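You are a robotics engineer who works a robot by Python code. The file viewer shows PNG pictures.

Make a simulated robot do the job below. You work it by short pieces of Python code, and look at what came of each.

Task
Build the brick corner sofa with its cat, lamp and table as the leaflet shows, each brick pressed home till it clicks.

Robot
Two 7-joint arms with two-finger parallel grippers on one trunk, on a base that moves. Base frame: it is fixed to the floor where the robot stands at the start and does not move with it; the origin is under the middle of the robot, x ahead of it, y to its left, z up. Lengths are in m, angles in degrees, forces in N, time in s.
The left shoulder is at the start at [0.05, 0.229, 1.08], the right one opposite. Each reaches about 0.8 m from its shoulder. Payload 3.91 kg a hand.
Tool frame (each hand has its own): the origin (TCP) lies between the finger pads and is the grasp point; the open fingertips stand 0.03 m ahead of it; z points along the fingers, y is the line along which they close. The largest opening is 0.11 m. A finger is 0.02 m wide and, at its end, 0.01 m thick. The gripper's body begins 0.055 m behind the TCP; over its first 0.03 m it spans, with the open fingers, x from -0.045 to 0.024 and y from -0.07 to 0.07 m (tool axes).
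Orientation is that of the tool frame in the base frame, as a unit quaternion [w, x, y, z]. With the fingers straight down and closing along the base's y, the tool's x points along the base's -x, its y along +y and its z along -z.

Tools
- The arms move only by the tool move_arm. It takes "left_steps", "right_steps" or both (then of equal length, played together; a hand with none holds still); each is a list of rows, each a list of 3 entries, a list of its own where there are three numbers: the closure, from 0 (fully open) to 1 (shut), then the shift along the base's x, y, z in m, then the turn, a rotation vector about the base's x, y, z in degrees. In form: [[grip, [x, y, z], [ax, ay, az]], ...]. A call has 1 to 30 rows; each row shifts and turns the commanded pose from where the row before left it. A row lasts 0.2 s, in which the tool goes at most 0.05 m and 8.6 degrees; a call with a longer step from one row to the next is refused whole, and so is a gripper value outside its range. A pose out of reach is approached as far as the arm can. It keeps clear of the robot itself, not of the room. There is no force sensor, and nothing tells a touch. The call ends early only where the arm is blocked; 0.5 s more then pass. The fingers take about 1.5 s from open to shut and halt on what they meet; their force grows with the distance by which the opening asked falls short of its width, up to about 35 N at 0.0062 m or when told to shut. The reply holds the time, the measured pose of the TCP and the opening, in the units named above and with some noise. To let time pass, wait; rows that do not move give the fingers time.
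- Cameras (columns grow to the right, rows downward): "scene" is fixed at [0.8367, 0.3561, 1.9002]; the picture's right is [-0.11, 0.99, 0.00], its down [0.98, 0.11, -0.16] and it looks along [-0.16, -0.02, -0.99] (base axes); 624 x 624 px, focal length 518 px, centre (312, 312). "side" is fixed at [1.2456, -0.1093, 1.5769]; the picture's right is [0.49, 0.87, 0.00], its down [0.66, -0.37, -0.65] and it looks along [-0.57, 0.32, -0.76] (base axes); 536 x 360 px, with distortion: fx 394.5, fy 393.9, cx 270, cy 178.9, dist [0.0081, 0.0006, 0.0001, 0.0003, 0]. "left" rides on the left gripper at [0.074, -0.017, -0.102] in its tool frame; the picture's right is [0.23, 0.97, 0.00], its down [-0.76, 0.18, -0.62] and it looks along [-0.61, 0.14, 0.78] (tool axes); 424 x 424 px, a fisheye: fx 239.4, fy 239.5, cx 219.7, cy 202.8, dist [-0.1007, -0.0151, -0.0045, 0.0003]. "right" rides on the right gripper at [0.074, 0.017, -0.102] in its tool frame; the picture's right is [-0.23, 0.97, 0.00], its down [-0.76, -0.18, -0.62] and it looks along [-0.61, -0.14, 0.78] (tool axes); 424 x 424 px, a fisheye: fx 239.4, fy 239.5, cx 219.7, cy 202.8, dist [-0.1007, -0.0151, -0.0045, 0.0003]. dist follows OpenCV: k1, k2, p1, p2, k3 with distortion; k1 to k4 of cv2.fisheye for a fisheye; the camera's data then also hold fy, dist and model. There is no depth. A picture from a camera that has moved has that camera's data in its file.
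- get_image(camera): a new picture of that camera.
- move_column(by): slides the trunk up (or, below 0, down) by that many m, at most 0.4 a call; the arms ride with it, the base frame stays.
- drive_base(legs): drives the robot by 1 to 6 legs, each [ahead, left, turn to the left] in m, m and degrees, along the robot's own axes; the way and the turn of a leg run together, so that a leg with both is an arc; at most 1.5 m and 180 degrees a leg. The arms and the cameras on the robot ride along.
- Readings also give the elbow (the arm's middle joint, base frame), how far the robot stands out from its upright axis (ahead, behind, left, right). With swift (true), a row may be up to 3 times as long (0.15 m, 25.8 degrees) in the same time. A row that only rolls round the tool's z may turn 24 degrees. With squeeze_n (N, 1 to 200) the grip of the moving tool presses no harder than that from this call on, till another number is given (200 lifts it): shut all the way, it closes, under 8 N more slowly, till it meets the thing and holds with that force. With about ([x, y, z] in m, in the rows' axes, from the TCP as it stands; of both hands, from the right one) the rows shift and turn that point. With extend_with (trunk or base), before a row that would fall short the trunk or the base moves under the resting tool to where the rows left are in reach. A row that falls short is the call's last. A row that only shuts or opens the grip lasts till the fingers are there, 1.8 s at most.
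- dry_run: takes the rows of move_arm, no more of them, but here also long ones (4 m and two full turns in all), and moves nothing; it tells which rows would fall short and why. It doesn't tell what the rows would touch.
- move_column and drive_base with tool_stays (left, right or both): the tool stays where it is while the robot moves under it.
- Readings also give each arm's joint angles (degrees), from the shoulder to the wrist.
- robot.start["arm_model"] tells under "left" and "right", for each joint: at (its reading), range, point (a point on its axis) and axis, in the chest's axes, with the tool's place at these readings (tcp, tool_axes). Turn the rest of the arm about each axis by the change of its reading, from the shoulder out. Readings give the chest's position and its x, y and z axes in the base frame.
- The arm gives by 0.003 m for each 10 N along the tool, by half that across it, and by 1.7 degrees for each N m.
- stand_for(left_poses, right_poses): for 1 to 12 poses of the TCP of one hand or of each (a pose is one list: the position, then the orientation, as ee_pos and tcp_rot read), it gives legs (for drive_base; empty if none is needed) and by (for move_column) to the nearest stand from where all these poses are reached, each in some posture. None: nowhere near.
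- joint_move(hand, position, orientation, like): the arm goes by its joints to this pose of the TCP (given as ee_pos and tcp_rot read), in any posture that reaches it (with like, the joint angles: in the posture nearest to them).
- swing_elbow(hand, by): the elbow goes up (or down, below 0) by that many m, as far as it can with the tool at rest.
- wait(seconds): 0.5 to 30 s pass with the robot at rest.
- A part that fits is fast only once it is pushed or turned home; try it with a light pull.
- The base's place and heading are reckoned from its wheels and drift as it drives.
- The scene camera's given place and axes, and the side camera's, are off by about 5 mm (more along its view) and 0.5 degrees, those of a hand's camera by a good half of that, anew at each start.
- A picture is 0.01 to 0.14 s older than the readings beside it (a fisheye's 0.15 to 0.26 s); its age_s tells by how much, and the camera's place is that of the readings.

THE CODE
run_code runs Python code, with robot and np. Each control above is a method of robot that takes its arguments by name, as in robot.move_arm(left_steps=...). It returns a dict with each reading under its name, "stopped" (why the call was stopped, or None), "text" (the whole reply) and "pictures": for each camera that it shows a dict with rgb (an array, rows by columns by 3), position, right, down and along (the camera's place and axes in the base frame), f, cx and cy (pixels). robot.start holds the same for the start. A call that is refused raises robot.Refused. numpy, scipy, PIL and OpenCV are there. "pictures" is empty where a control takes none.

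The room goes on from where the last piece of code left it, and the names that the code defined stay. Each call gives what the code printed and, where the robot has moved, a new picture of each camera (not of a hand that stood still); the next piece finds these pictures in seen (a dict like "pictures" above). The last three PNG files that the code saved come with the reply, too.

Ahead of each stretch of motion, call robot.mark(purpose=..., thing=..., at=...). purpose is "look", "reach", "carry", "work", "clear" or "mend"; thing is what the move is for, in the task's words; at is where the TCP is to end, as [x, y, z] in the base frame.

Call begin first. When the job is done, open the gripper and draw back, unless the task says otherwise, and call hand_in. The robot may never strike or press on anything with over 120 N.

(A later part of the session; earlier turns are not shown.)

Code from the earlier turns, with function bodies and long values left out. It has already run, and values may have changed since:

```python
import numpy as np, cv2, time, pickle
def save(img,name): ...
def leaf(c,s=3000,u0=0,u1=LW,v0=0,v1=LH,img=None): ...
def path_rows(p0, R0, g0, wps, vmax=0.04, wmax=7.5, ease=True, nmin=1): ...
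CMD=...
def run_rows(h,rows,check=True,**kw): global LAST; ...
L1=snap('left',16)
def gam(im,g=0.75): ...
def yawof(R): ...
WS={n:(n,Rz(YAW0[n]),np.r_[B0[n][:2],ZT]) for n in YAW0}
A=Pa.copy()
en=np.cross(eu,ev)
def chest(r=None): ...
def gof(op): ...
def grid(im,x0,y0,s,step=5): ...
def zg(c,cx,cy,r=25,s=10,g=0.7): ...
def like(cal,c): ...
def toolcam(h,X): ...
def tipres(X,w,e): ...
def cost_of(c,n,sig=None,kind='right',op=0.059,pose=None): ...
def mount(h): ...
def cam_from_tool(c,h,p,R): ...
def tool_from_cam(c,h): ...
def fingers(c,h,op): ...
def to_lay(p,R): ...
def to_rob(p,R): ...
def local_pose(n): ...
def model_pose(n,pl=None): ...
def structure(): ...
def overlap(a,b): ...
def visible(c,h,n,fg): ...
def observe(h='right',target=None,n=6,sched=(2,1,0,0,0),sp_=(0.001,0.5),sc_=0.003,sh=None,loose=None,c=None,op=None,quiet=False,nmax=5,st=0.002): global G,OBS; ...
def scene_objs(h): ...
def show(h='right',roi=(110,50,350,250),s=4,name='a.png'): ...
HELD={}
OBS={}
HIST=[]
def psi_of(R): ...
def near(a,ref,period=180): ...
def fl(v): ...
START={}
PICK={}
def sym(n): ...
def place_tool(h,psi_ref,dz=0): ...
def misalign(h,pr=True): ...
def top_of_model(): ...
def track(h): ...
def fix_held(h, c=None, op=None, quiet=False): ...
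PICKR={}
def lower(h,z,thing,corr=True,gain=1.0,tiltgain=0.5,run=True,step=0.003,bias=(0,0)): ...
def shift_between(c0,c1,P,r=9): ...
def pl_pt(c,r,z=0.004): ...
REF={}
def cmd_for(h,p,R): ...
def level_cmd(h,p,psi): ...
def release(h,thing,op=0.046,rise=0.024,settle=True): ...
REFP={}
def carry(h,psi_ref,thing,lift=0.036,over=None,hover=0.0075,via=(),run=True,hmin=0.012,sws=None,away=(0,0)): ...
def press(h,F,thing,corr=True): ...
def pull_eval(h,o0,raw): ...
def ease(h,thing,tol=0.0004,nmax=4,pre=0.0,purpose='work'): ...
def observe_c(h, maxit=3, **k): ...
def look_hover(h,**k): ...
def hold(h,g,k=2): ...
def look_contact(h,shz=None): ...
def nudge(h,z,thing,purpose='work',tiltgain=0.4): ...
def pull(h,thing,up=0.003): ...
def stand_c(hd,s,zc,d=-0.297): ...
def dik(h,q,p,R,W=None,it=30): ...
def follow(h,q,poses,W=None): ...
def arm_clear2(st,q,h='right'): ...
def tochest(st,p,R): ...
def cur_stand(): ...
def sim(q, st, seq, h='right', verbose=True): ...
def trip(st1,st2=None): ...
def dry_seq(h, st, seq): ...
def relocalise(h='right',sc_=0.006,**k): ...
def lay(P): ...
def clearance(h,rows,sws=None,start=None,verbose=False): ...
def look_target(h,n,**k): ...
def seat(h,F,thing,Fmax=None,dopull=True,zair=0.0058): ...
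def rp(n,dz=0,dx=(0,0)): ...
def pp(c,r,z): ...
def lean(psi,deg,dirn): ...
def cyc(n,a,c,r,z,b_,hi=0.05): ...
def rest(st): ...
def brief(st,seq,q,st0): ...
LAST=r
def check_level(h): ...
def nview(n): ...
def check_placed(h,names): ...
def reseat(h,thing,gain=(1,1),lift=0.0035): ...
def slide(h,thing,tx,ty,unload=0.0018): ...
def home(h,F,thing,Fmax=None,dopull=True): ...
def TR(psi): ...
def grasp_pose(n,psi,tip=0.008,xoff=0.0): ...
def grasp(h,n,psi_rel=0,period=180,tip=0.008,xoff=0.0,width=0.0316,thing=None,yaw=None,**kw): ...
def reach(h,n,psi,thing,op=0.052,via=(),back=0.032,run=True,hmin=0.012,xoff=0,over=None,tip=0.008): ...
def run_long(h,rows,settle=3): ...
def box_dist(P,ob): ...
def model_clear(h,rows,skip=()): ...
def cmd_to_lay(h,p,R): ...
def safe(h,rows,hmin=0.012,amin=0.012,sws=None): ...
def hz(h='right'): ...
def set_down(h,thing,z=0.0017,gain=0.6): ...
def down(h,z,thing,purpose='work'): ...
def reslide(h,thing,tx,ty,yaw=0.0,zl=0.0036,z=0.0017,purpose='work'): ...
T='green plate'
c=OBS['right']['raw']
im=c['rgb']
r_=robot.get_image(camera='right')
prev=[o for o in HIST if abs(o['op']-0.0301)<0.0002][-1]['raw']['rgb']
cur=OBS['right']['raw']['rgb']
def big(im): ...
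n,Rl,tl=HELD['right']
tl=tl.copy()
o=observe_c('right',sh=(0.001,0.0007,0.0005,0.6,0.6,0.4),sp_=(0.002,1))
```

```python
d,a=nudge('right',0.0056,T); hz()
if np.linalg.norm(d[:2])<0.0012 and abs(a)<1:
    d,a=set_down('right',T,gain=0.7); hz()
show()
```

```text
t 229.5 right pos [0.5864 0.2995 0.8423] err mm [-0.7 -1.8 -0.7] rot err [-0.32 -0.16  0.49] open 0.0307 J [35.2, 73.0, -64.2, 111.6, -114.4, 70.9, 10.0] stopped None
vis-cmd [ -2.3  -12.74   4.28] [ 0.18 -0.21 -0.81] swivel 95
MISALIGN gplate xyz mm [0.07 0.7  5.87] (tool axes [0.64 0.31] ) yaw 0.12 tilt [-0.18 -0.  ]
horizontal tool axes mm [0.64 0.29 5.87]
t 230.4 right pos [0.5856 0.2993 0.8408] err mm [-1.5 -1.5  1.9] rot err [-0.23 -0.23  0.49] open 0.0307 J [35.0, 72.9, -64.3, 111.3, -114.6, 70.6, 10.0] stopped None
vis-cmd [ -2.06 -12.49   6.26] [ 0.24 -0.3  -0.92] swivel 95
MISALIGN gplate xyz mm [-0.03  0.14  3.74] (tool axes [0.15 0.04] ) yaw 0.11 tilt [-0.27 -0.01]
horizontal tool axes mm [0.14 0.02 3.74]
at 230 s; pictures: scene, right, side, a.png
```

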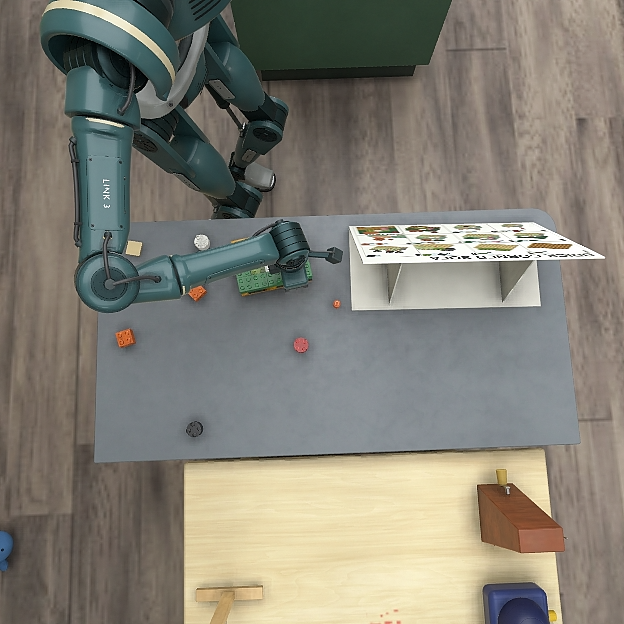

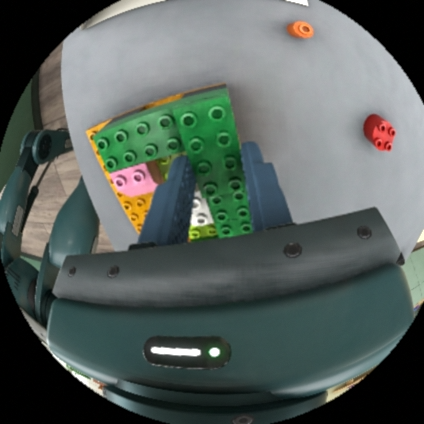

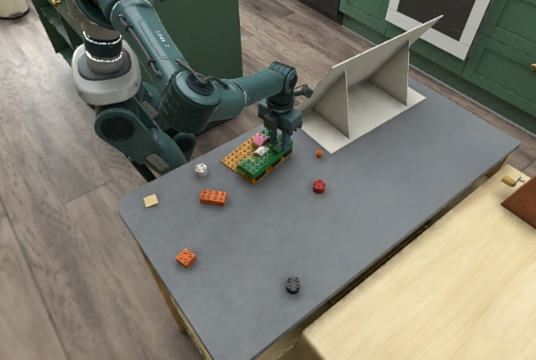

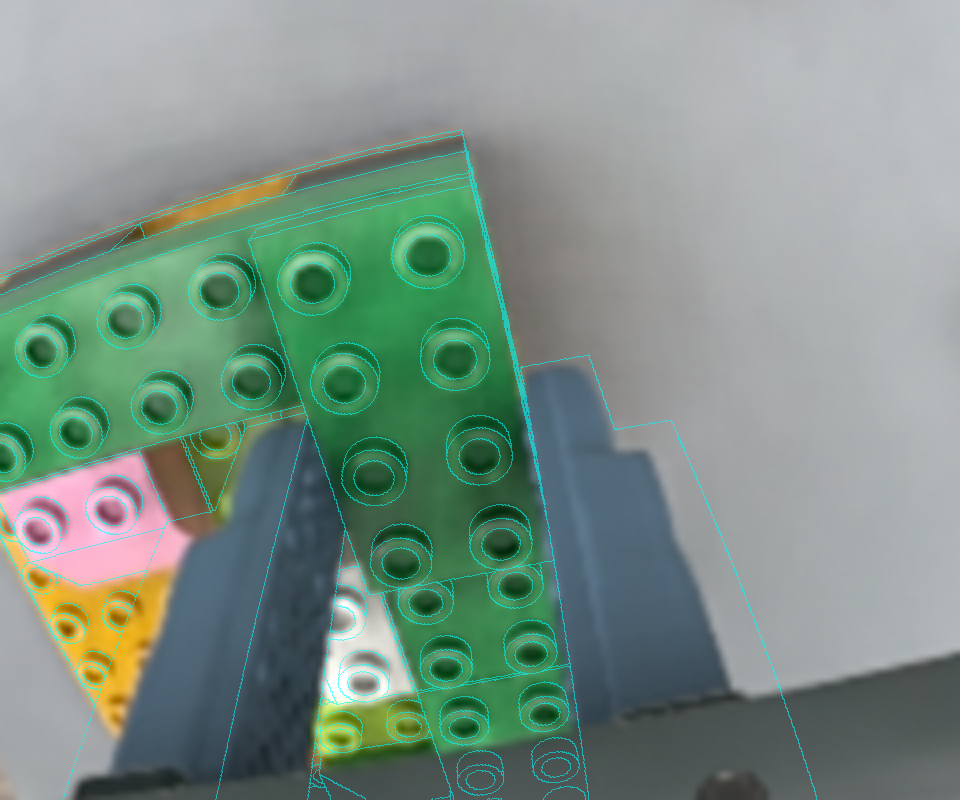

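```python
down('right',-42*0.0003,T)
def look_loose(h='right'):
    o=observe_c(h,sh=(0.001,0.0005,0.001,1.5,2.0,0.4),sp_=(0.002,1)); track(h); d,a=misalign(h); hz(h); print('held',np.round(HELD[h][2]*1e3,2)); return d,a
d,a=look_loose(); show()
```

```text
t 231.9 right pos [0.5844 0.3007 0.837 ] err mm [-2.7 -0.1 12.4] rot err [-0.26 -0.48  0.33] open 0.0307 J [34.7, 72.2, -64.4, 110.3, -115.1, 70.3, 9.8] stopped None
vis-cmd [ -2.26 -12.04  16.38] [ 0.21 -0.51 -0.92] swivel 95
MISALIGN gplate xyz mm [ 0.06 -0.26 -0.51] (tool axes [-0.26 -0.03] ) yaw 0.14 tilt [-0.65  0.59]
horizontal tool axes mm [-0.27 -0.03 -0.51]
held [ 9.1  -0.06 31.65]
at 232 s; pictures: scene, right, side, a.png
```

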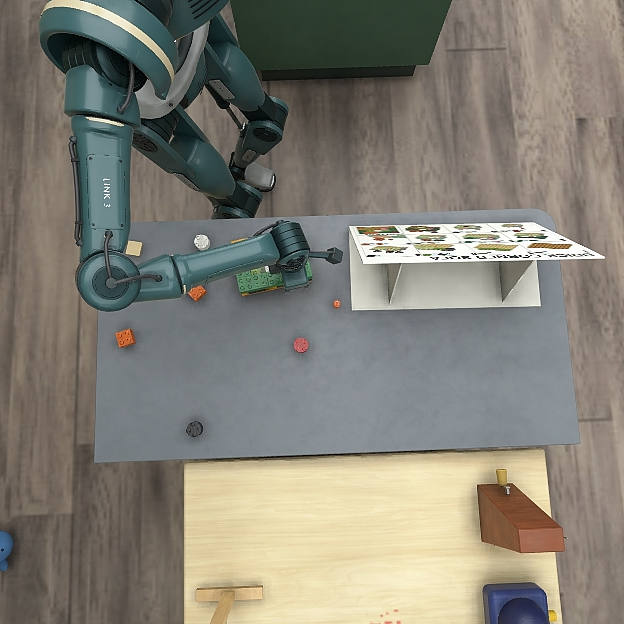

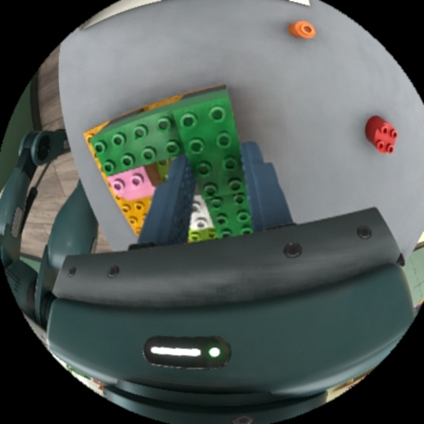

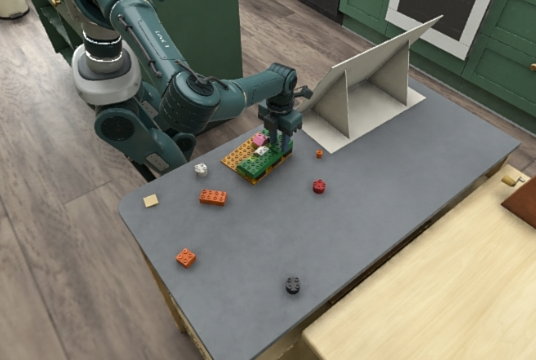

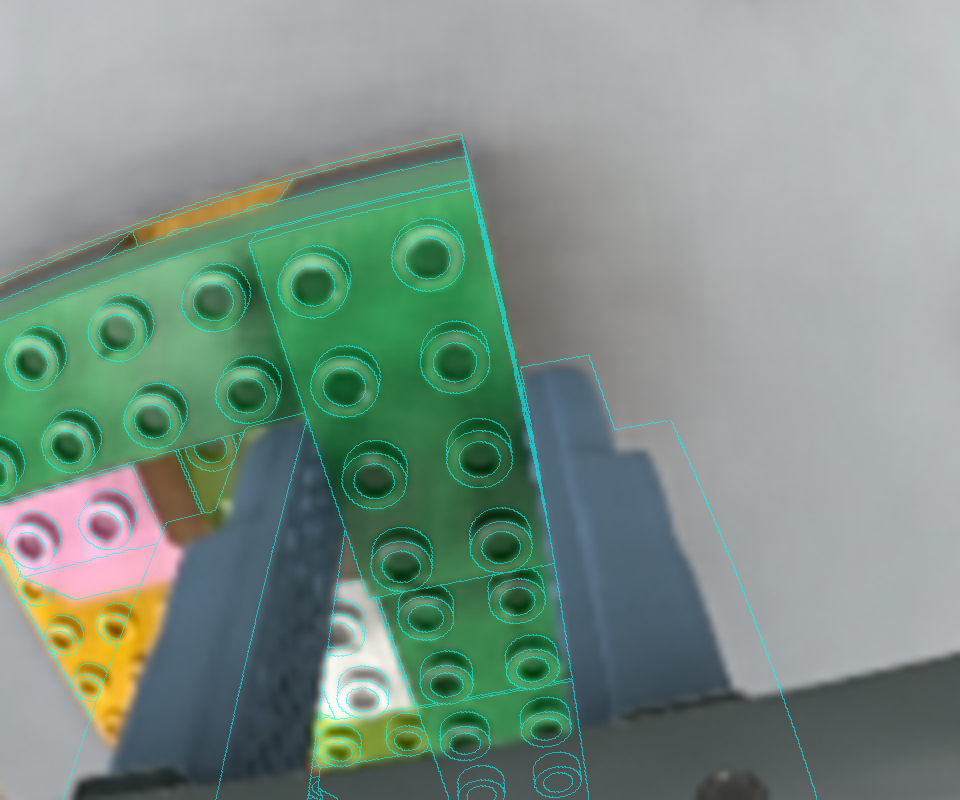

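```python
gap=pull('right',T,0.0035)
assert gap<0.0007
r=release('right',T,op=0.043,rise=0.02); T='orange 2x4 brick (cat body)'
rows=reach('right','or4',-129,T,run=False,over=0.066)
model_clear('right',rows); clearance('right',rows,verbose=True)
print(robot.dry_run(right_steps=rows[:30])['text'])
```

```text
t 232.8 right pos [0.5858 0.2997 0.8384] err mm [-1.3 -1.1 -2.3] rot err [-0.23 -0.23  0.42] open 0.0307 J [34.7, 72.7, -64.1, 111.1, -114.9, 70.5, 10.0] stopped None
PULL: gap opened 0.0 mm; err [1.9 1.9 9.5] camera moved against loose bricks [-0.1  0.4  0.8]
t 234.2 right pos [0.5838 0.2993 0.8559] err mm [-3.3 -1.5 -0.6] rot err [-0.2  -0.39  0.42] open 0.0429 J [35.7, 74.3, -63.0, 113.5, -113.4, 72.3, 10.4] stopped None
clear hand 32 arm 115 rows 11
psi -70 -> -129
fingers to bricks [12, 13, 17, 17, 17, 17, 17, 31, 35, 25, 22]
hand [ 32  55  86 118 152 186 221 257 279 288 293] arm [115 135 160 186 212 238 264 289 307 316 321] margin 14 q end [  20  106  -87  127 -129   31   73] sw 148
every row is in reach
at 234 s; pictures: scene, right, side
```

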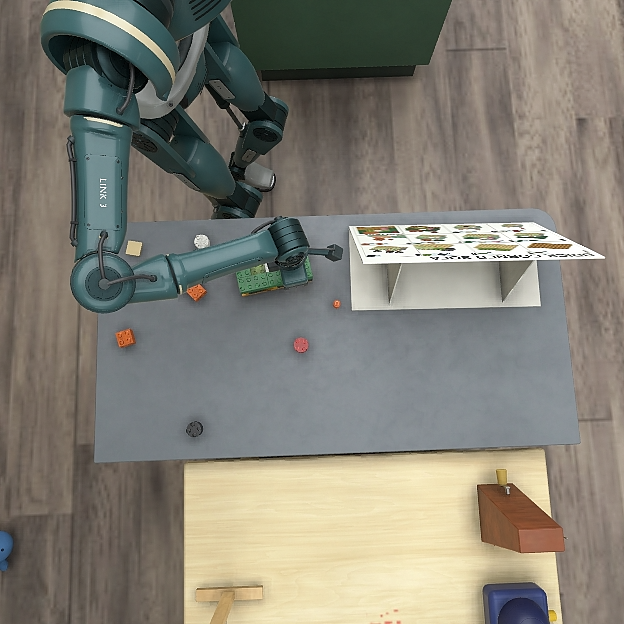

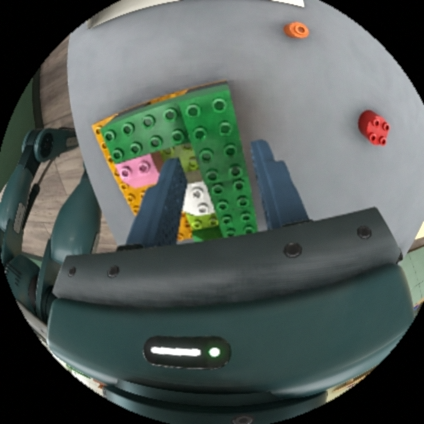

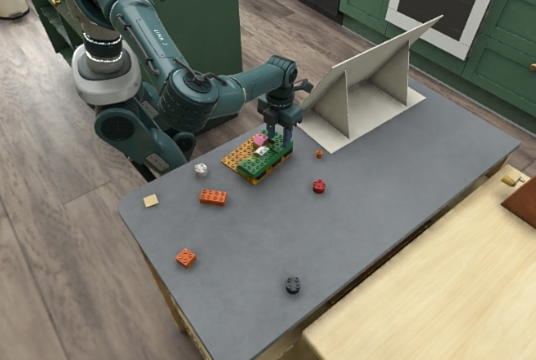

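```python
check_placed('right',['gplate','pslope','wslope'])
r=reach('right','or4',-129,T,over=0.066); look_target('right','or4'); show()
```

```text
gplate height error mm [ 0.01  0.01 -0.08] sd 0.06
pslope height error mm [-0.  -0.   0.2] sd 0.04
wslope height error mm [ 0.01 -0.08  0.31] sd 0.06
clear hand 32 arm 115 rows 11
psi -70 -> -129
t 237.3 right pos [0.635  0.0812 0.8307] err mm [-1.3 -3.2 -0.3] rot err [0.1  0.05 0.41] open 0.0515 J [19.1, 106.0, -86.1, 127.1, -129.6, 30.4, 73.5] stopped None
vis-cmd [ -6.19 -14.71   4.17] [ 0.32  0.03 -0.79] swivel 149
target in tool [-0.8  0.8 70.2] yaw 51.2 psi -128.7
at 237 s; pictures: scene, right, side, a.png
```

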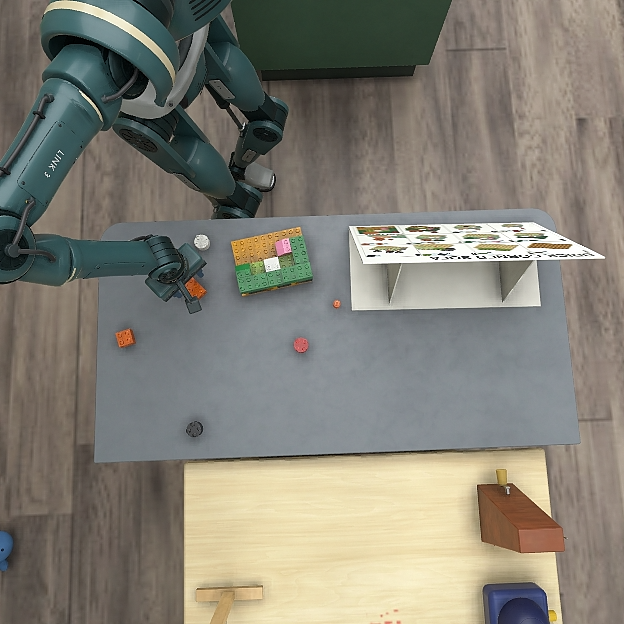

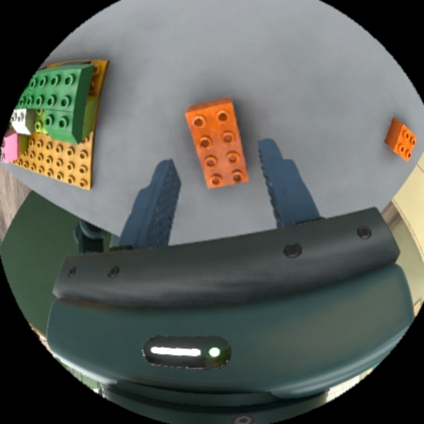

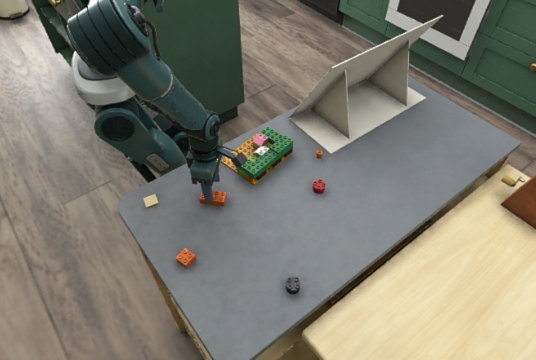

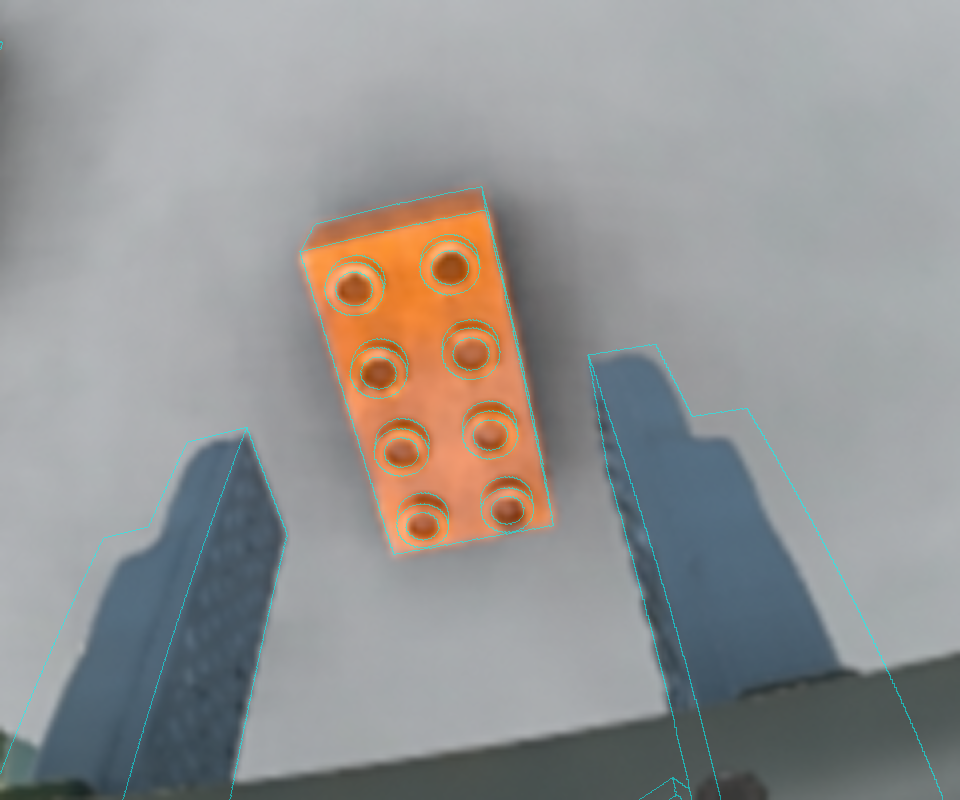

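```python
def grasp(h,n,psi_rel=0,period=180,tip=0.008,xoff=0.0,width=0.0316,thing=None,yaw=None,hm=0.005,**kw):
    o=OBS[h]; _,Rb,tb=WS[n]; psi=near(yawof(Rb)+psi_rel,psi_of(o['R']),period) if yaw is None else yaw
    p,Rt=grasp_pose(n,psi,tip,xoff); pc,Rc=level_cmd(h,p,psi); g0=CMD[h][2]
    mid=pc-Rc[:,2]*0.45*(CMD[h][0][2]-pc[2]); gc=gof(max(width-0.012,0))
    rows=path_rows(*CMD[h],[(mid,Rc,g0),(pc,Rc,g0)],vmax=0.018,nmin=3)+hold(h,gc,2)
    safe(h,rows,hm); robot.mark(purpose='reach',thing=thing or n,at=fl(pc)); r=run_rows(h,rows,**kw)
    HELD[h]=(n,Rt.T@Rb,Rt.T@(tb-p)); START[n]=WS.pop(n); PICK[n]=(pc,p); PICKR[n]=Rt; return r
r=grasp('right','or4',thing=T); fix_held('right',quiet=True); track('right')
rows=carry('right',-73,T,lift=0.055,hover=0.0075,run=False)
model_clear('right',rows); clearance('right',rows,verbose=True); print(robot.dry_run(right_steps=rows[:30])['text'])
```

```text
clear hand 293 arm 320 rows 6
t 239.3 right pos [0.6337 0.0826 0.7988] err mm [-2.6 -1.  -0. ] rot err [ 0.1   0.05 -0.09] open 0.0301 J [19.2, 100.1, -88.5, 122.4, -134.6, 29.9, 78.0] stopped None
HELD or4 [-0.79  0.19 38.07] [ 1.7988e+02 -1.1000e-01 -2.1000e-01] brick moved [-0.47  0.35]
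vis-cmd [ -6.25 -13.77   4.44] [ 0.22  0.1  -1.14] swivel 150
clear hand 88 arm 168 rows 13
psi -128 -> -71
fingers to bricks [59, 60, 67, 66, 53, 39, 30, 29, 29, 29, 26, 18, 12]
held to bricks [53, 53, 58, 57, 41, 25, 20, 20, 21, 21, 17, 10, 3]
hand [295 295 294 265 236 206 178 152 127 104  91  88  88] arm [322 322 322 305 287 266 246 226 206 186 173 169 168] margin 13 q end [  20   87  -56  120 -113   61    9] sw 108
every row is in reach
at 239 s; pictures: scene, right, side
```

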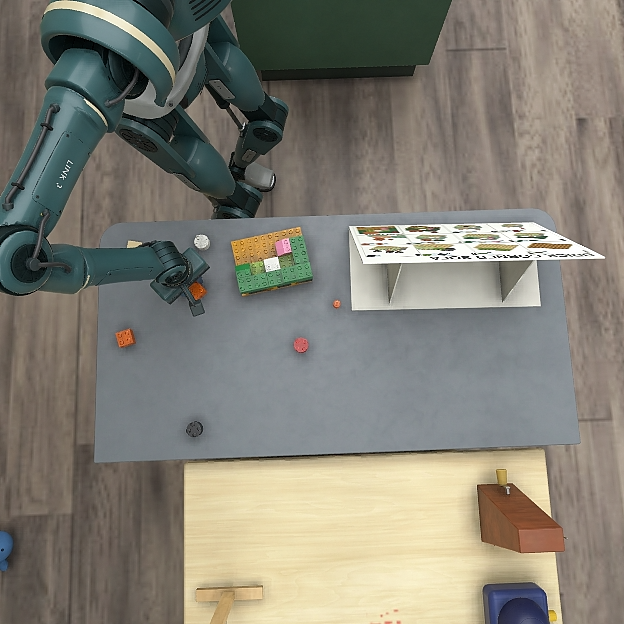

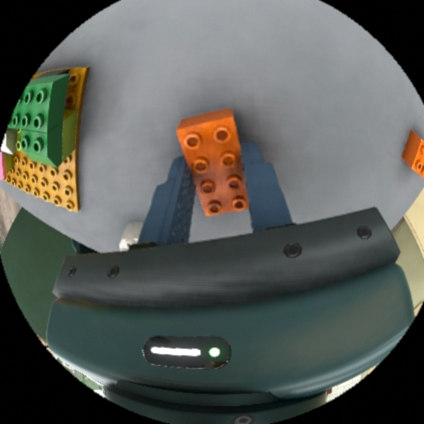

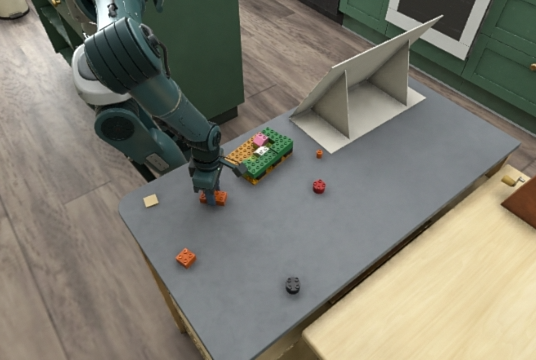

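```python
r=carry('right',-73,T,lift=0.055,hover=0.0075)
d,a=look_hover('right'); hz(); show()
```

```text
clear hand 88 arm 168 rows 13
psi -128 -> -71
t 242.6 right pos [0.6099 0.2352 0.8504] err mm [-1.1 -1.  -1. ] rot err [-0.01 -0.41  0.11] open 0.0301 J [23.5, 86.1, -60.5, 119.5, -114.1, 60.8, 9.8] stopped None
vis-cmd [ -2.96 -11.94   4.08] [ 0.47 -0.44 -1.16] swivel 108
MISALIGN or4 xyz mm [0.45 1.76 7.36] (tool axes [1.57 1.06] ) yaw -0.14 tilt [-0.76 -0.4 ]
horizontal tool axes mm [1.53 0.99 7.36]
at 243 s; pictures: scene, right, side, a.png
```

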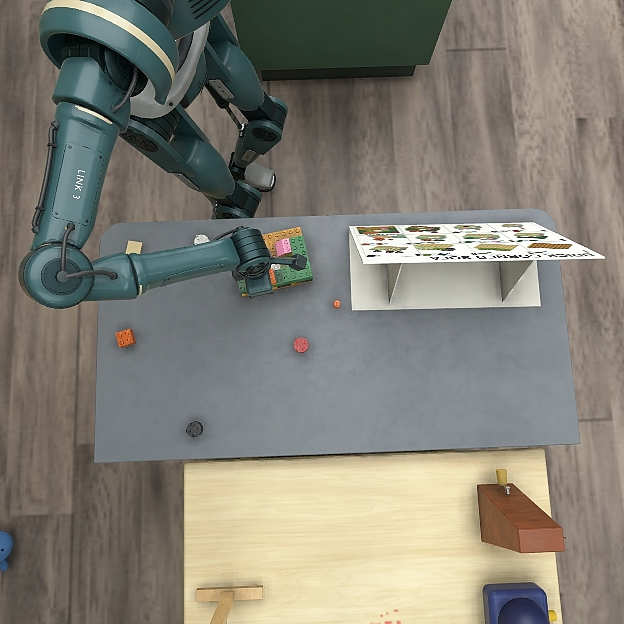

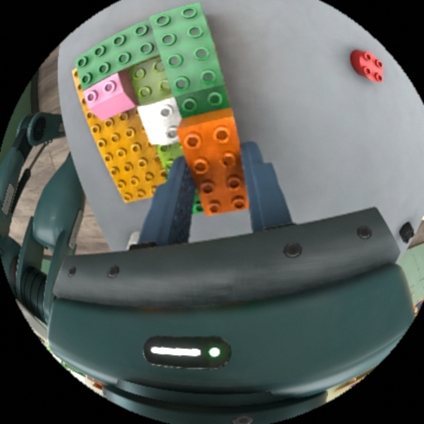

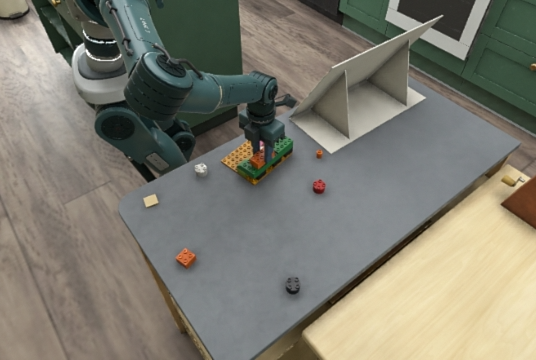

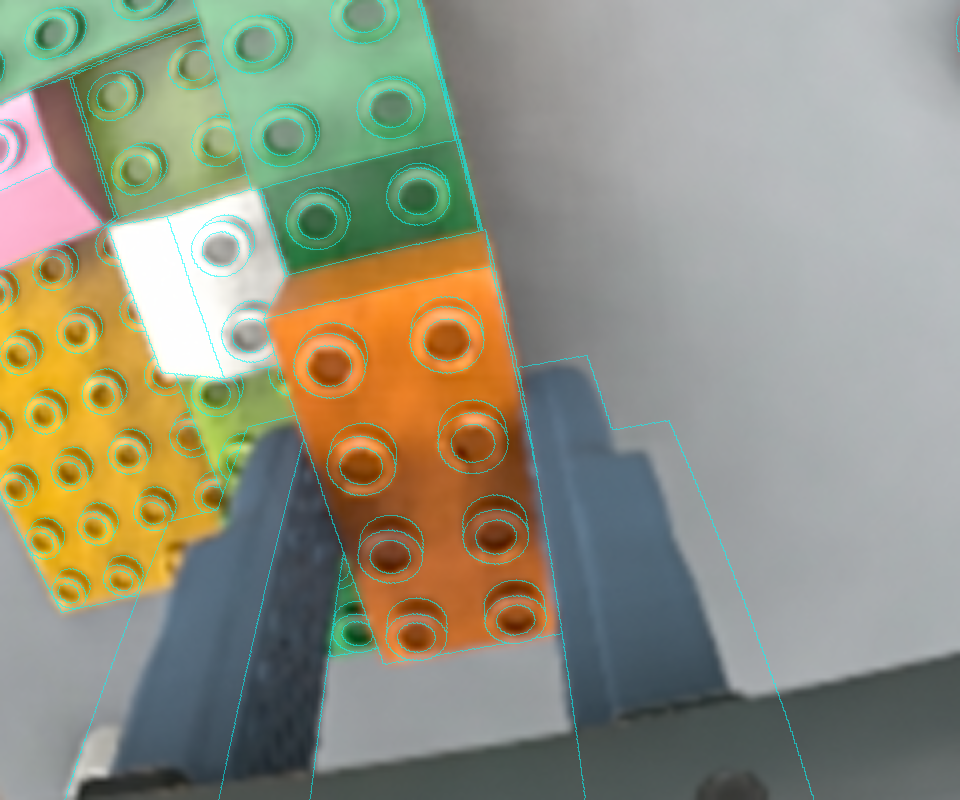

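```python
im=leaf(L1,s=3000); print(type(im),np.shape(im))
save(np.clip(im,0,255).astype(np.uint8),'a.png')
import json,glob
cands=[]
for f in sorted(glob.glob('pics/*_left.json')+glob.glob('pics/*_right.json')):
    j=json.load(open(f)); p=np.array(j['position']); al=np.array(j['along'])
    dn=(p-A)@en
    if dn>0.03 and al@en<-0.6: cands.append((f,np.round(p,3),np.round(al,2),round(dn,3)))
for c_ in cands: print(c_)
```

```text
39))
('pics/093_right.json', array([0.478, 0.349, 1.287]), array([ 0.62,  0.07, -0.78]), np.float64(0.239))
('pics/094_right.json', array([0.478, 0.349, 1.287]), array([ 0.62,  0.07, -0.78]), np.float64(0.239))
('pics/095_right.json', array([0.478, 0.349, 1.287]), array([ 0.62,  0.07, -0.78]), np.float64(0.239))
('pics/096_right.json', array([0.478, 0.349, 1.287]), array([ 0.62,  0.07, -0.78]), np.float64(0.239))
('pics/097_right.json', array([0.478, 0.349, 1.287]), array([ 0.62,  0.07, -0.78]), np.float64(0.239))
('pics/099_left.json', array([0.214, 0.794, 1.126]), array([ 0.72,  0.67, -0.17]), np.float64(0.338))
('pics/099_right.json', array([0.478, 0.349, 1.287]), array([ 0.62,  0.07, -0.78]), np.float64(0.239))
('pics/110_left.json', array([0.214, 0.794, 1.126]), array([ 0.72,  0.67, -0.17]), np.float64(0.338))
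('pics/127_left.json', array([0.214, 0.794, 1.126]), array([ 0.72,  0.67, -0.17]), np.float64(0.338))
('pics/136_left.json', array([0.214, 0.794, 1.126]), array([ 0.72,  0.67, -0.17]), np.float64(0.338))
('pics/145_left.json', array([0.213, 0.794, 1.127]), array([ 0.72,  0.67, -0.17]), np.float64(0.339))
('pics/154_left.json', array([0.213, 0.794, 1.127]), array([ 0.72,  0.67, -0.17]), np.float64(0.339))
('pics/169_left.json', array([0.213, 0.794, 1.126]), array([ 0.72,  0.67, -0.17]), np.float64(0.339))
('pics/184_left.json', array([0.214, 0.795, 1.126]), array([ 0.72,  0.67, -0.17]), np.float64(0.338))
('pics/195_left.json', array([0.214, 0.795, 1.125]), array([ 0.72,  0.67, -0.17]), np.float64(0.338))
('pics/212_left.json', array([0.214, 0.795, 1.125]), array([ 0.72,  0.67, -0.17]), np.float64(0.338))
('pics/233_left.json', array([0.214, 0.795, 1.126]), array([ 0.72,  0.67, -0.17]), np.float64(0.338))
('pics/260_left.json', array([0.214, 0.795, 1.125]), array([ 0.72,  0.67, -0.17]), np.float64(0.338))
('pics/281_left.json', array([0.215, 0.795, 1.126]), array([ 0.72,  0.67, -0.17]), np.float64(0.337))
('pics/292_left.json', array([0.215, 0.794, 1.126]), array([ 0.72,  0.67, -0.17]), np.float64(0.337))
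('pics/309_left.json', array([0.215, 0.794, 1.126]), array([ 0.72,  0.67, -0.17]), np.float64(0.337))
('pics/330_left.json', array([0.215, 0.794, 1.126]), array([ 0.72,  0.67, -0.17]), np.float64(0.337))
('pics/333_left.json', array([0.215, 0.794, 1.126]), array([ 0.72,  0.67, -0.17]), np.float64(0.337))
('pics/358_left.json', array([0.215, 0.794, 1.126]), array([ 0.72,  0.67, -0.17]), np.float64(0.337))
('pics/374_left.json', array([0.213, 0.795, 1.126]), array([ 0.72,  0.67, -0.17]), np.float64(0.339))
('pics/415_left.json', array([0.213, 0.795, 1.126]), array([ 0.72,  0.67, -0.17]), np.float64(0.339))
('pics/427_left.json', array([0.214, 0.794, 1.126]), array([ 0.72,  0.67, -0.17]), np.float64(0.338))
('pics/441_left.json', array([0.214, 0.794, 1.126]), array([ 0.72,  0.67, -0.17]), np.float64(0.338))
('pics/455_left.json', array([0.214, 0.794, 1.126]), array([ 0.72,  0.67, -0.17]), np.float64(0.338))
('pics/463_left.json', array([0.213, 0.794, 1.126]), array([ 0.72,  0.67, -0.17]), np.float64(0.339))
('pics/476_left.json', array([0.214, 0.796, 1.127]), array([ 0.72,  0.67, -0.17]), np.float64(0.338))
('pics/480_left.json', array([0.214, 0.796, 1.127]), array([ 0.72,  0.67, -0.17]), np.float64(0.338))
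('pics/813_right.json', array([0.512, 0.185, 0.933]), array([ 0.62,  0.05, -0.78]), np.float64(0.055))
('pics/814_right.json', array([0.512, 0.185, 0.933]), array([ 0.62,  0.05, -0.78]), np.float64(0.055))
('pics/815_right.json', array([0.512, 0.185, 0.933]), array([ 0.62,  0.05, -0.78]), np.float64(0.055))
('pics/816_right.json', array([0.512, 0.185, 0.933]), array([ 0.62,  0.05, -0.78]), np.float64(0.055))
('pics/817_right.json', array([0.512, 0.185, 0.933]), array([ 0.62,  0.05, -0.78]), np.float64(0.055))
('pics/818_right.json', array([0.512, 0.185, 0.933]), array([ 0.62,  0.05, -0.78]), np.float64(0.055))
('pics/819_right.json', array([0.512, 0.185, 0.933]), array([ 0.62,  0.05, -0.78]), np.float64(0.055))
('pics/821_right.json', array([0.518, 0.184, 0.932]), array([ 0.62,  0.06, -0.78]), np.float64(0.05))
('pics/822_right.json', array([0.518, 0.184, 0.932]), array([ 0.62,  0.06, -0.78]), np.float64(0.05))
('pics/823_right.json', array([0.518, 0.184, 0.932]), array([ 0.62,  0.06, -0.78]), np.float64(0.05))
('pics/824_right.json', array([0.518, 0.184, 0.932]), array([ 0.62,  0.06, -0.78]), np.float64(0.05))
('pics/825_right.json', array([0.518, 0.184, 0.932]), array([ 0.62,  0.06, -0.78]), np.float64(0.05))
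('pics/826_right.json', array([0.518, 0.184, 0.932]), array([ 0.62,  0.06, -0.78]), np.float64(0.05))
('pics/828_right.json', array([0.515, 0.185, 0.93 ]), array([ 0.62,  0.06, -0.78]), np.float64(0.051))
('pics/829_right.json', array([0.515, 0.185, 0.93 ]), array([ 0.62,  0.06, -0.78]), np.float64(0.051))
('pics/830_right.json', array([0.515, 0.185, 0.93 ]), array([ 0.62,  0.06, -0.78]), np.float64(0.051))
('pics/831_right.json', array([0.515, 0.185, 0.93 ]), array([ 0.62,  0.06, -0.78]), np.float64(0.051))
('pics/832_right.json', array([0.515, 0.185, 0.93 ]), array([ 0.62,  0.06, -0.78]), np.float64(0.051))
('pics/833_right.json', array([0.515, 0.185, 0.93 ]), array([ 0.62,  0.06, -0.78]), np.float64(0.051))
('pics/834_right.json', array([0.515, 0.185, 0.93 ]), array([ 0.62,  0.06, -0.78]), np.float64(0.051))
('pics/836_right.json', array([0.516, 0.185, 0.93 ]), array([ 0.63,  0.06, -0.78]), np.float64(0.051))
('pics/837_right.json', array([0.516, 0.185, 0.93 ]), array([ 0.63,  0.06, -0.78]), np.float64(0.051))
('pics/838_right.json', array([0.516, 0.185, 0.93 ]), array([ 0.63,  0.06, -0.78]), np.float64(0.051))
('pics/839_right.json', array([0.516, 0.185, 0.93 ]), array([ 0.63,  0.06, -0.78]), np.float64(0.051))
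('pics/840_right.json', array([0.516, 0.185, 0.93 ]), array([ 0.63,  0.06, -0.78]), np.float64(0.051))
('pics/841_right.json', array([0.516, 0.185, 0.93 ]), array([ 0.63,  0.06, -0.78]), np.float64(0.051))
('pics/842_right.json', array([0.516, 0.185, 0.93 ]), array([ 0.63,  0.06, -0.78]), np.float64(0.051))
('pics/844_right.json', array([0.517, 0.183, 0.931]), array([ 0.62,  0.06, -0.78]), np.float64(0.05))
('pics/845_right.json', array([0.517, 0.183, 0.931]), array([ 0.62,  0.06, -0.78]), np.float64(0.05))
('pics/846_right.json', array([0.517, 0.183, 0.931]), array([ 0.62,  0.06, -0.78]), np.float64(0.05))
('pics/847_right.json', array([0.517, 0.183, 0.931]), array([ 0.62,  0.06, -0.78]), np.float64(0.05))
('pics/848_right.json', array([0.517, 0.183, 0.931]), array([ 0.62,  0.06, -0.78]), np.float64(0.05))
('pics/849_right.json', array([0.517, 0.183, 0.931]), array([ 0.62,  0.06, -0.78]), np.float64(0.05))
('pics/850_right.json', array([0.517, 0.183, 0.931]), array([ 0.62,  0.06, -0.78]), np.float64(0.05))
('pics/852_right.json', array([0.517, 0.184, 0.926]), array([ 0.63,  0.06, -0.78]), np.float64(0.048))
('pics/853_right.json', array([0.517, 0.184, 0.926]), array([ 0.63,  0.06, -0.78]), np.float64(0.048))
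('pics/854_right.json', array([0.517, 0.184, 0.926]), array([ 0.63,  0.06, -0.78]), np.float64(0.048))
('pics/855_right.json', array([0.517, 0.184, 0.926]), array([ 0.63,  0.06, -0.78]), np.float64(0.048))
('pics/856_right.json', array([0.517, 0.184, 0.926]), array([ 0.63,  0.06, -0.78]), np.float64(0.048))
('pics/857_right.json', array([0.517, 0.184, 0.926]), array([ 0.63,  0.06, -0.78]), np.float64(0.048))
('pics/859_right.json', array([0.516, 0.183, 0.928]), array([ 0.63,  0.06, -0.78]), np.float64(0.049))
('pics/860_right.json', array([0.516, 0.183, 0.928]), array([ 0.63,  0.06, -0.78]), np.float64(0.049))
('pics/861_right.json', array([0.516, 0.183, 0.928]), array([ 0.63,  0.06, -0.78]), np.float64(0.049))
('pics/862_right.json', array([0.516, 0.183, 0.928]), array([ 0.63,  0.06, -0.78]), np.float64(0.049))
('pics/863_right.json', array([0.516, 0.183, 0.928]), array([ 0.63,  0.06, -0.78]), np.float64(0.049))
('pics/867_right.json', array([0.518, 0.184, 0.95 ]), array([ 0.63,  0.06, -0.78]), np.float64(0.059))
at 243 s; pictures: a.png
```

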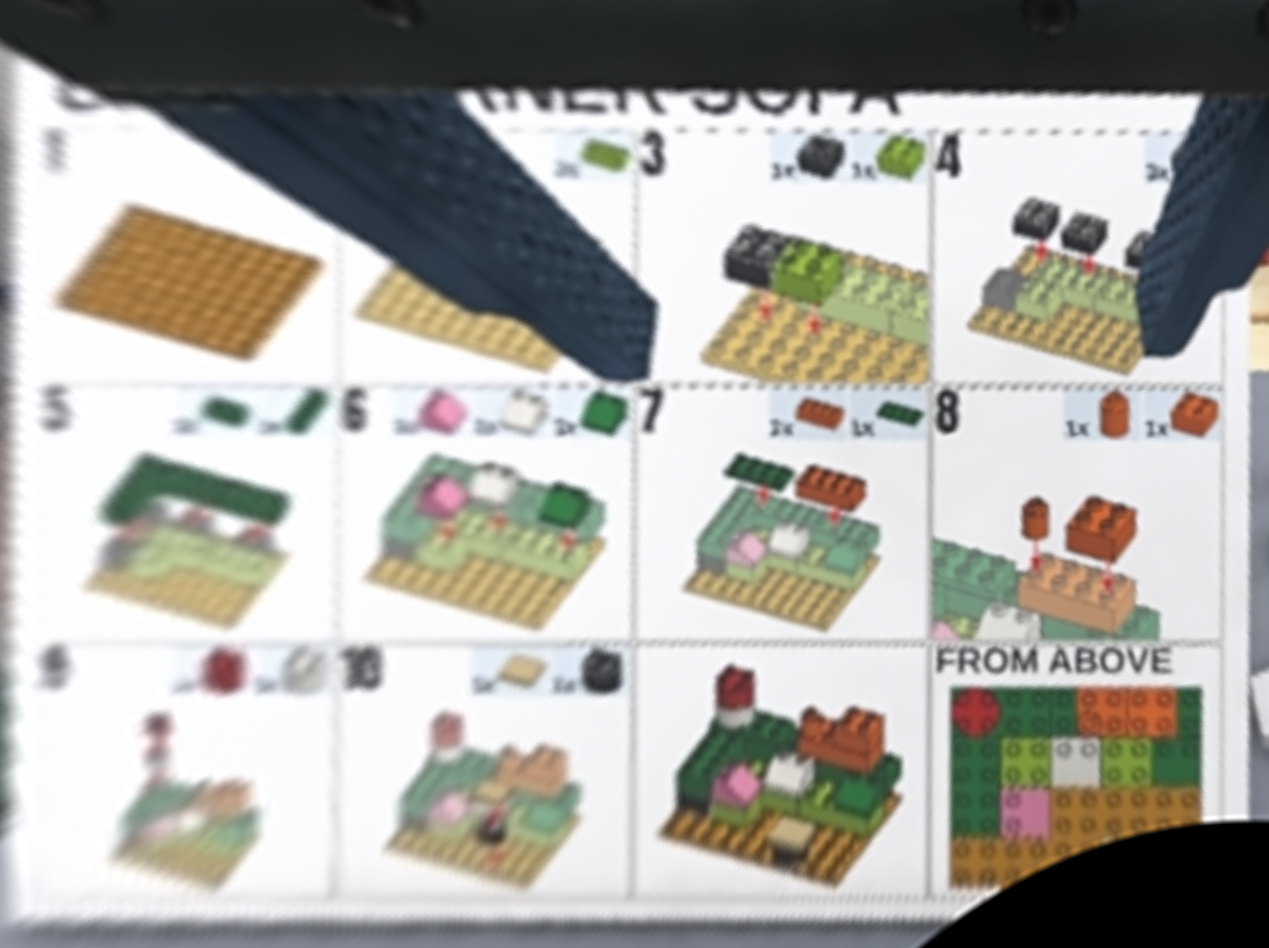

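```python
d,a=nudge('right',0.0056,T); hz()
if np.linalg.norm(d[:2])<0.0012 and abs(a)<1:
    d,a=set_down('right',T,gain=0.7); hz()
show()
```

```text
t 243.3 right pos [0.6094 0.2327 0.8488] err mm [-1.4 -1.8 -0.8] rot err [ 0.07 -0.24  0.48] open 0.0301 J [23.2, 86.3, -60.7, 119.4, -113.8, 60.0, 8.9] stopped None
vis-cmd [ -2.93 -13.34   3.4 ] [ 0.48 -0.26 -0.76] swivel 109
MISALIGN or4 xyz mm [-0.21 -1.41  4.96] (tool axes [-1.24 -0.66] ) yaw 0.32 tilt [-0.26 -0.25]
horizontal tool axes mm [-1.26 -0.67  4.96]
at 243 s; pictures: scene, side, a.png
```

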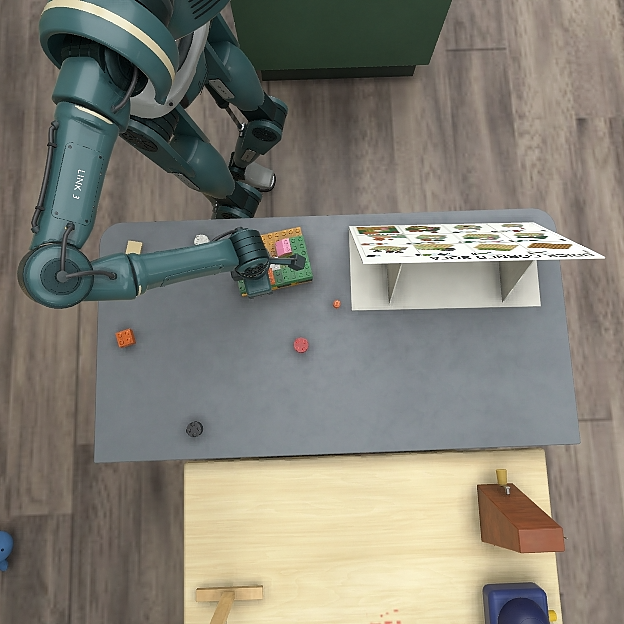

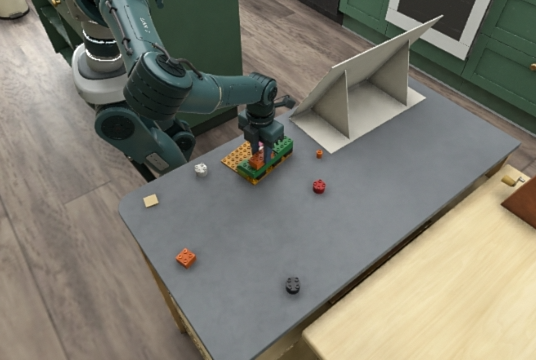

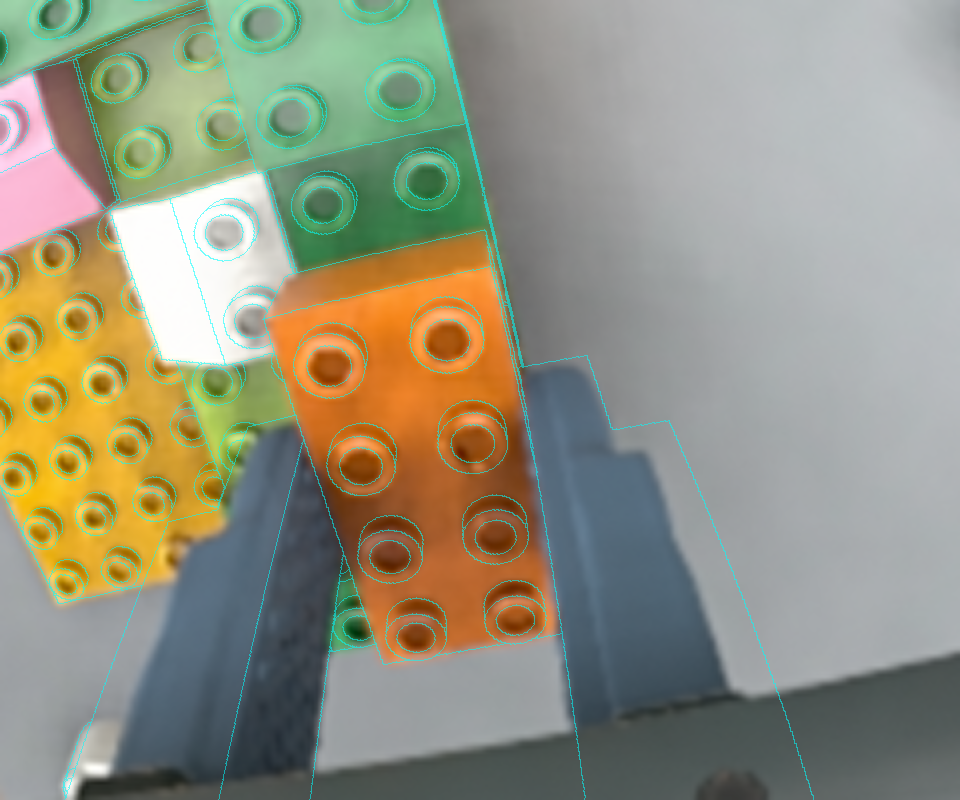

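```python
d,a=set_down('right',T,gain=0.68); hz()
```

```text
t 244.2 right pos [0.6095 0.2338 0.8474] err mm [-1.4 -1.7  1. ] rot err [ 0.32 -0.28  0.29] open 0.0301 J [23.1, 86.2, -60.7, 119.2, -113.8, 59.9, 9.4] stopped None
vis-cmd [ -3.21 -13.45   6.69] [ 0.66 -0.3  -0.97] swivel 109
MISALIGN or4 xyz mm [-0.27 -0.54  4.95] (tool axes [-0.38 -0.42] ) yaw -0.14 tilt [-0.3  -0.43]
horizontal tool axes mm [-0.42 -0.43  4.95]
at 244 s; pictures: scene, side
```

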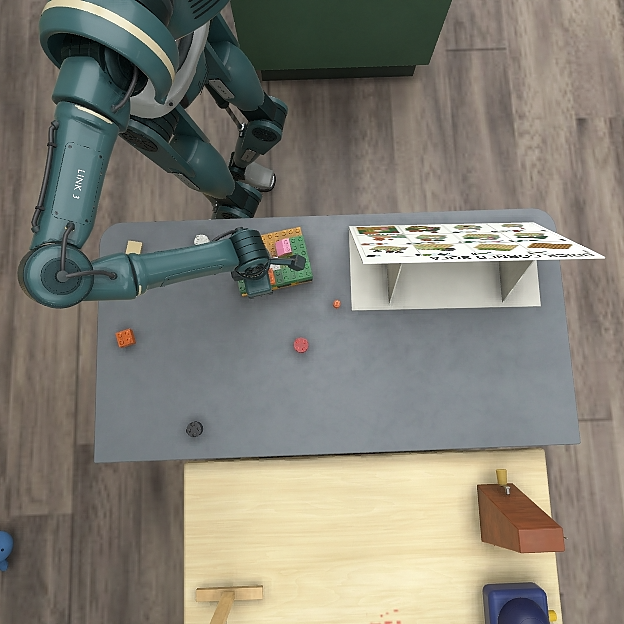

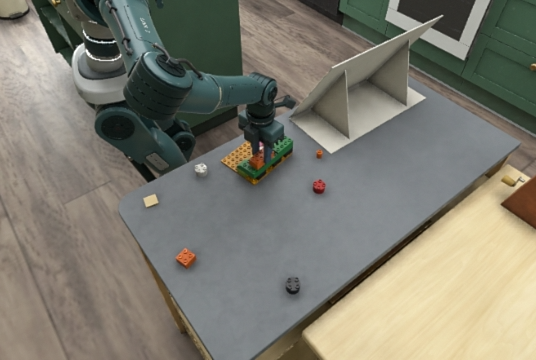

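```python
H0=HELD['right']; print(np.round(H0[2]*1e3,2))
d,a=look_loose(); show()
```

```text
[-0.73  0.24 38.31]
vis-cmd [ -3.25 -13.38   6.69] [ 0.66 -0.3  -0.98] swivel 109
MISALIGN or4 xyz mm [-0.15 -0.69  4.71] (tool axes [-0.56 -0.35] ) yaw -0.03 tilt [-0.71 -0.32]
horizontal tool axes mm [-0.6  -0.36  4.71]
held [-0.91  0.31 38.55]
at 244 s; pictures: a.png
```

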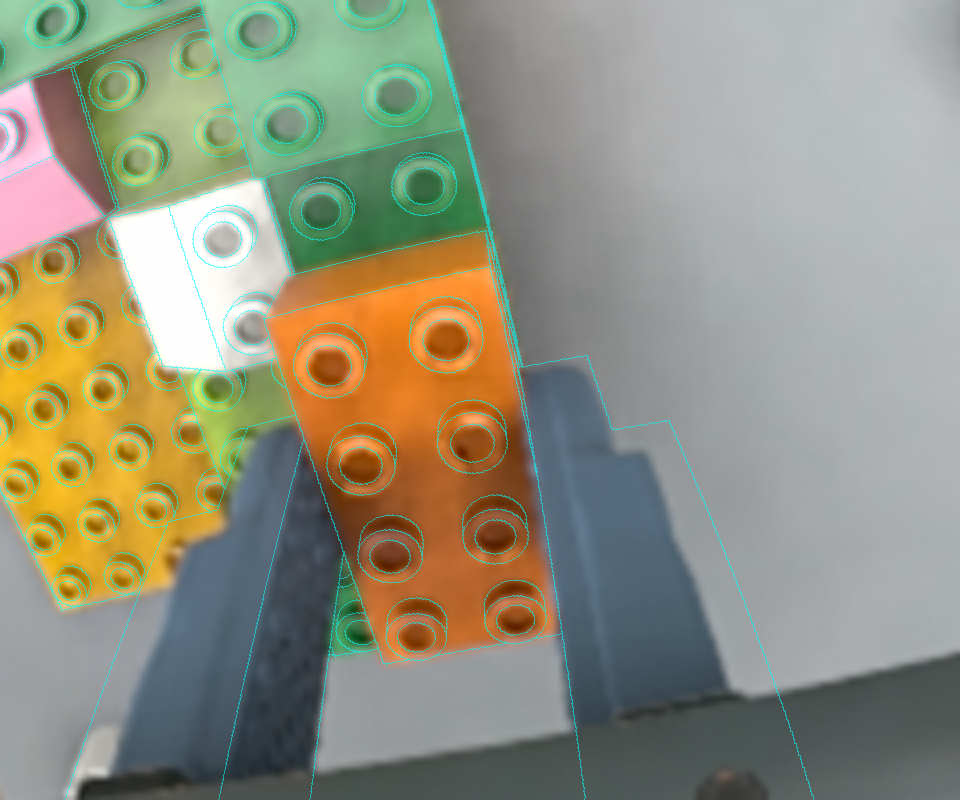

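```python
d,a=reslide('right',T,0.0007,0.0006,zl=0.0042,z=0.0019); hz()
```

```text
t 245.5 right pos [0.6081 0.234  0.8484] err mm [-3.1 -2.3  1.8] rot err [ 0.16 -0.3   0.13] open 0.0301 J [23.2, 85.8, -60.6, 119.0, -113.9, 60.2, 9.4] stopped None
vis-cmd [ -3.73 -12.87   5.79] [ 0.57 -0.33 -1.04] swivel 108
MISALIGN or4 xyz mm [0.08 0.3  4.22] (tool axes [0.29 0.19] ) yaw -0.21 tilt [-0.33 -0.34]
horizontal tool axes mm [0.26 0.18 4.22]
at 246 s; pictures: scene, side
```

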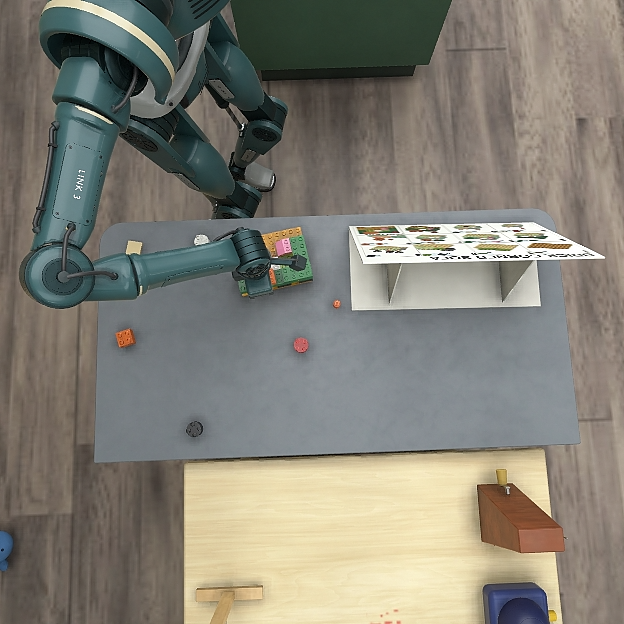

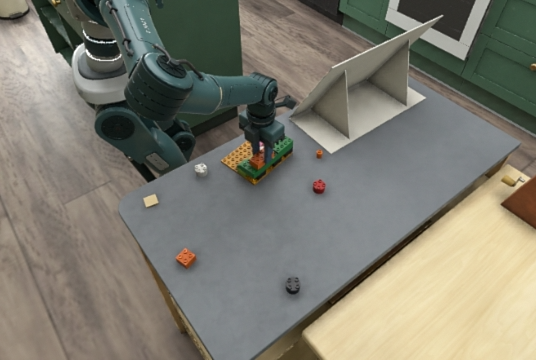

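```python
down('right',-40*0.0003,T); d,a=look_loose(); show()
```

```text
t 247.0 right pos [0.6086 0.2355 0.8447] err mm [-2.6 -0.8 12. ] rot err [ 0.1  -0.4   0.29] open 0.0301 J [22.9, 85.2, -60.7, 118.1, -114.2, 59.9, 9.1] stopped None
vis-cmd [ -3.57 -12.89  16.08] [ 0.54 -0.37 -0.99] swivel 108
MISALIGN or4 xyz mm [0.29 0.11 0.27] (tool axes [0.01 0.31] ) yaw -0.03 tilt [-1.02  0.02]
horizontal tool axes mm [0.01 0.31 0.27]
held [-1.08  0.37 38.7 ]
at 247 s; pictures: scene, right, side, a.png
```

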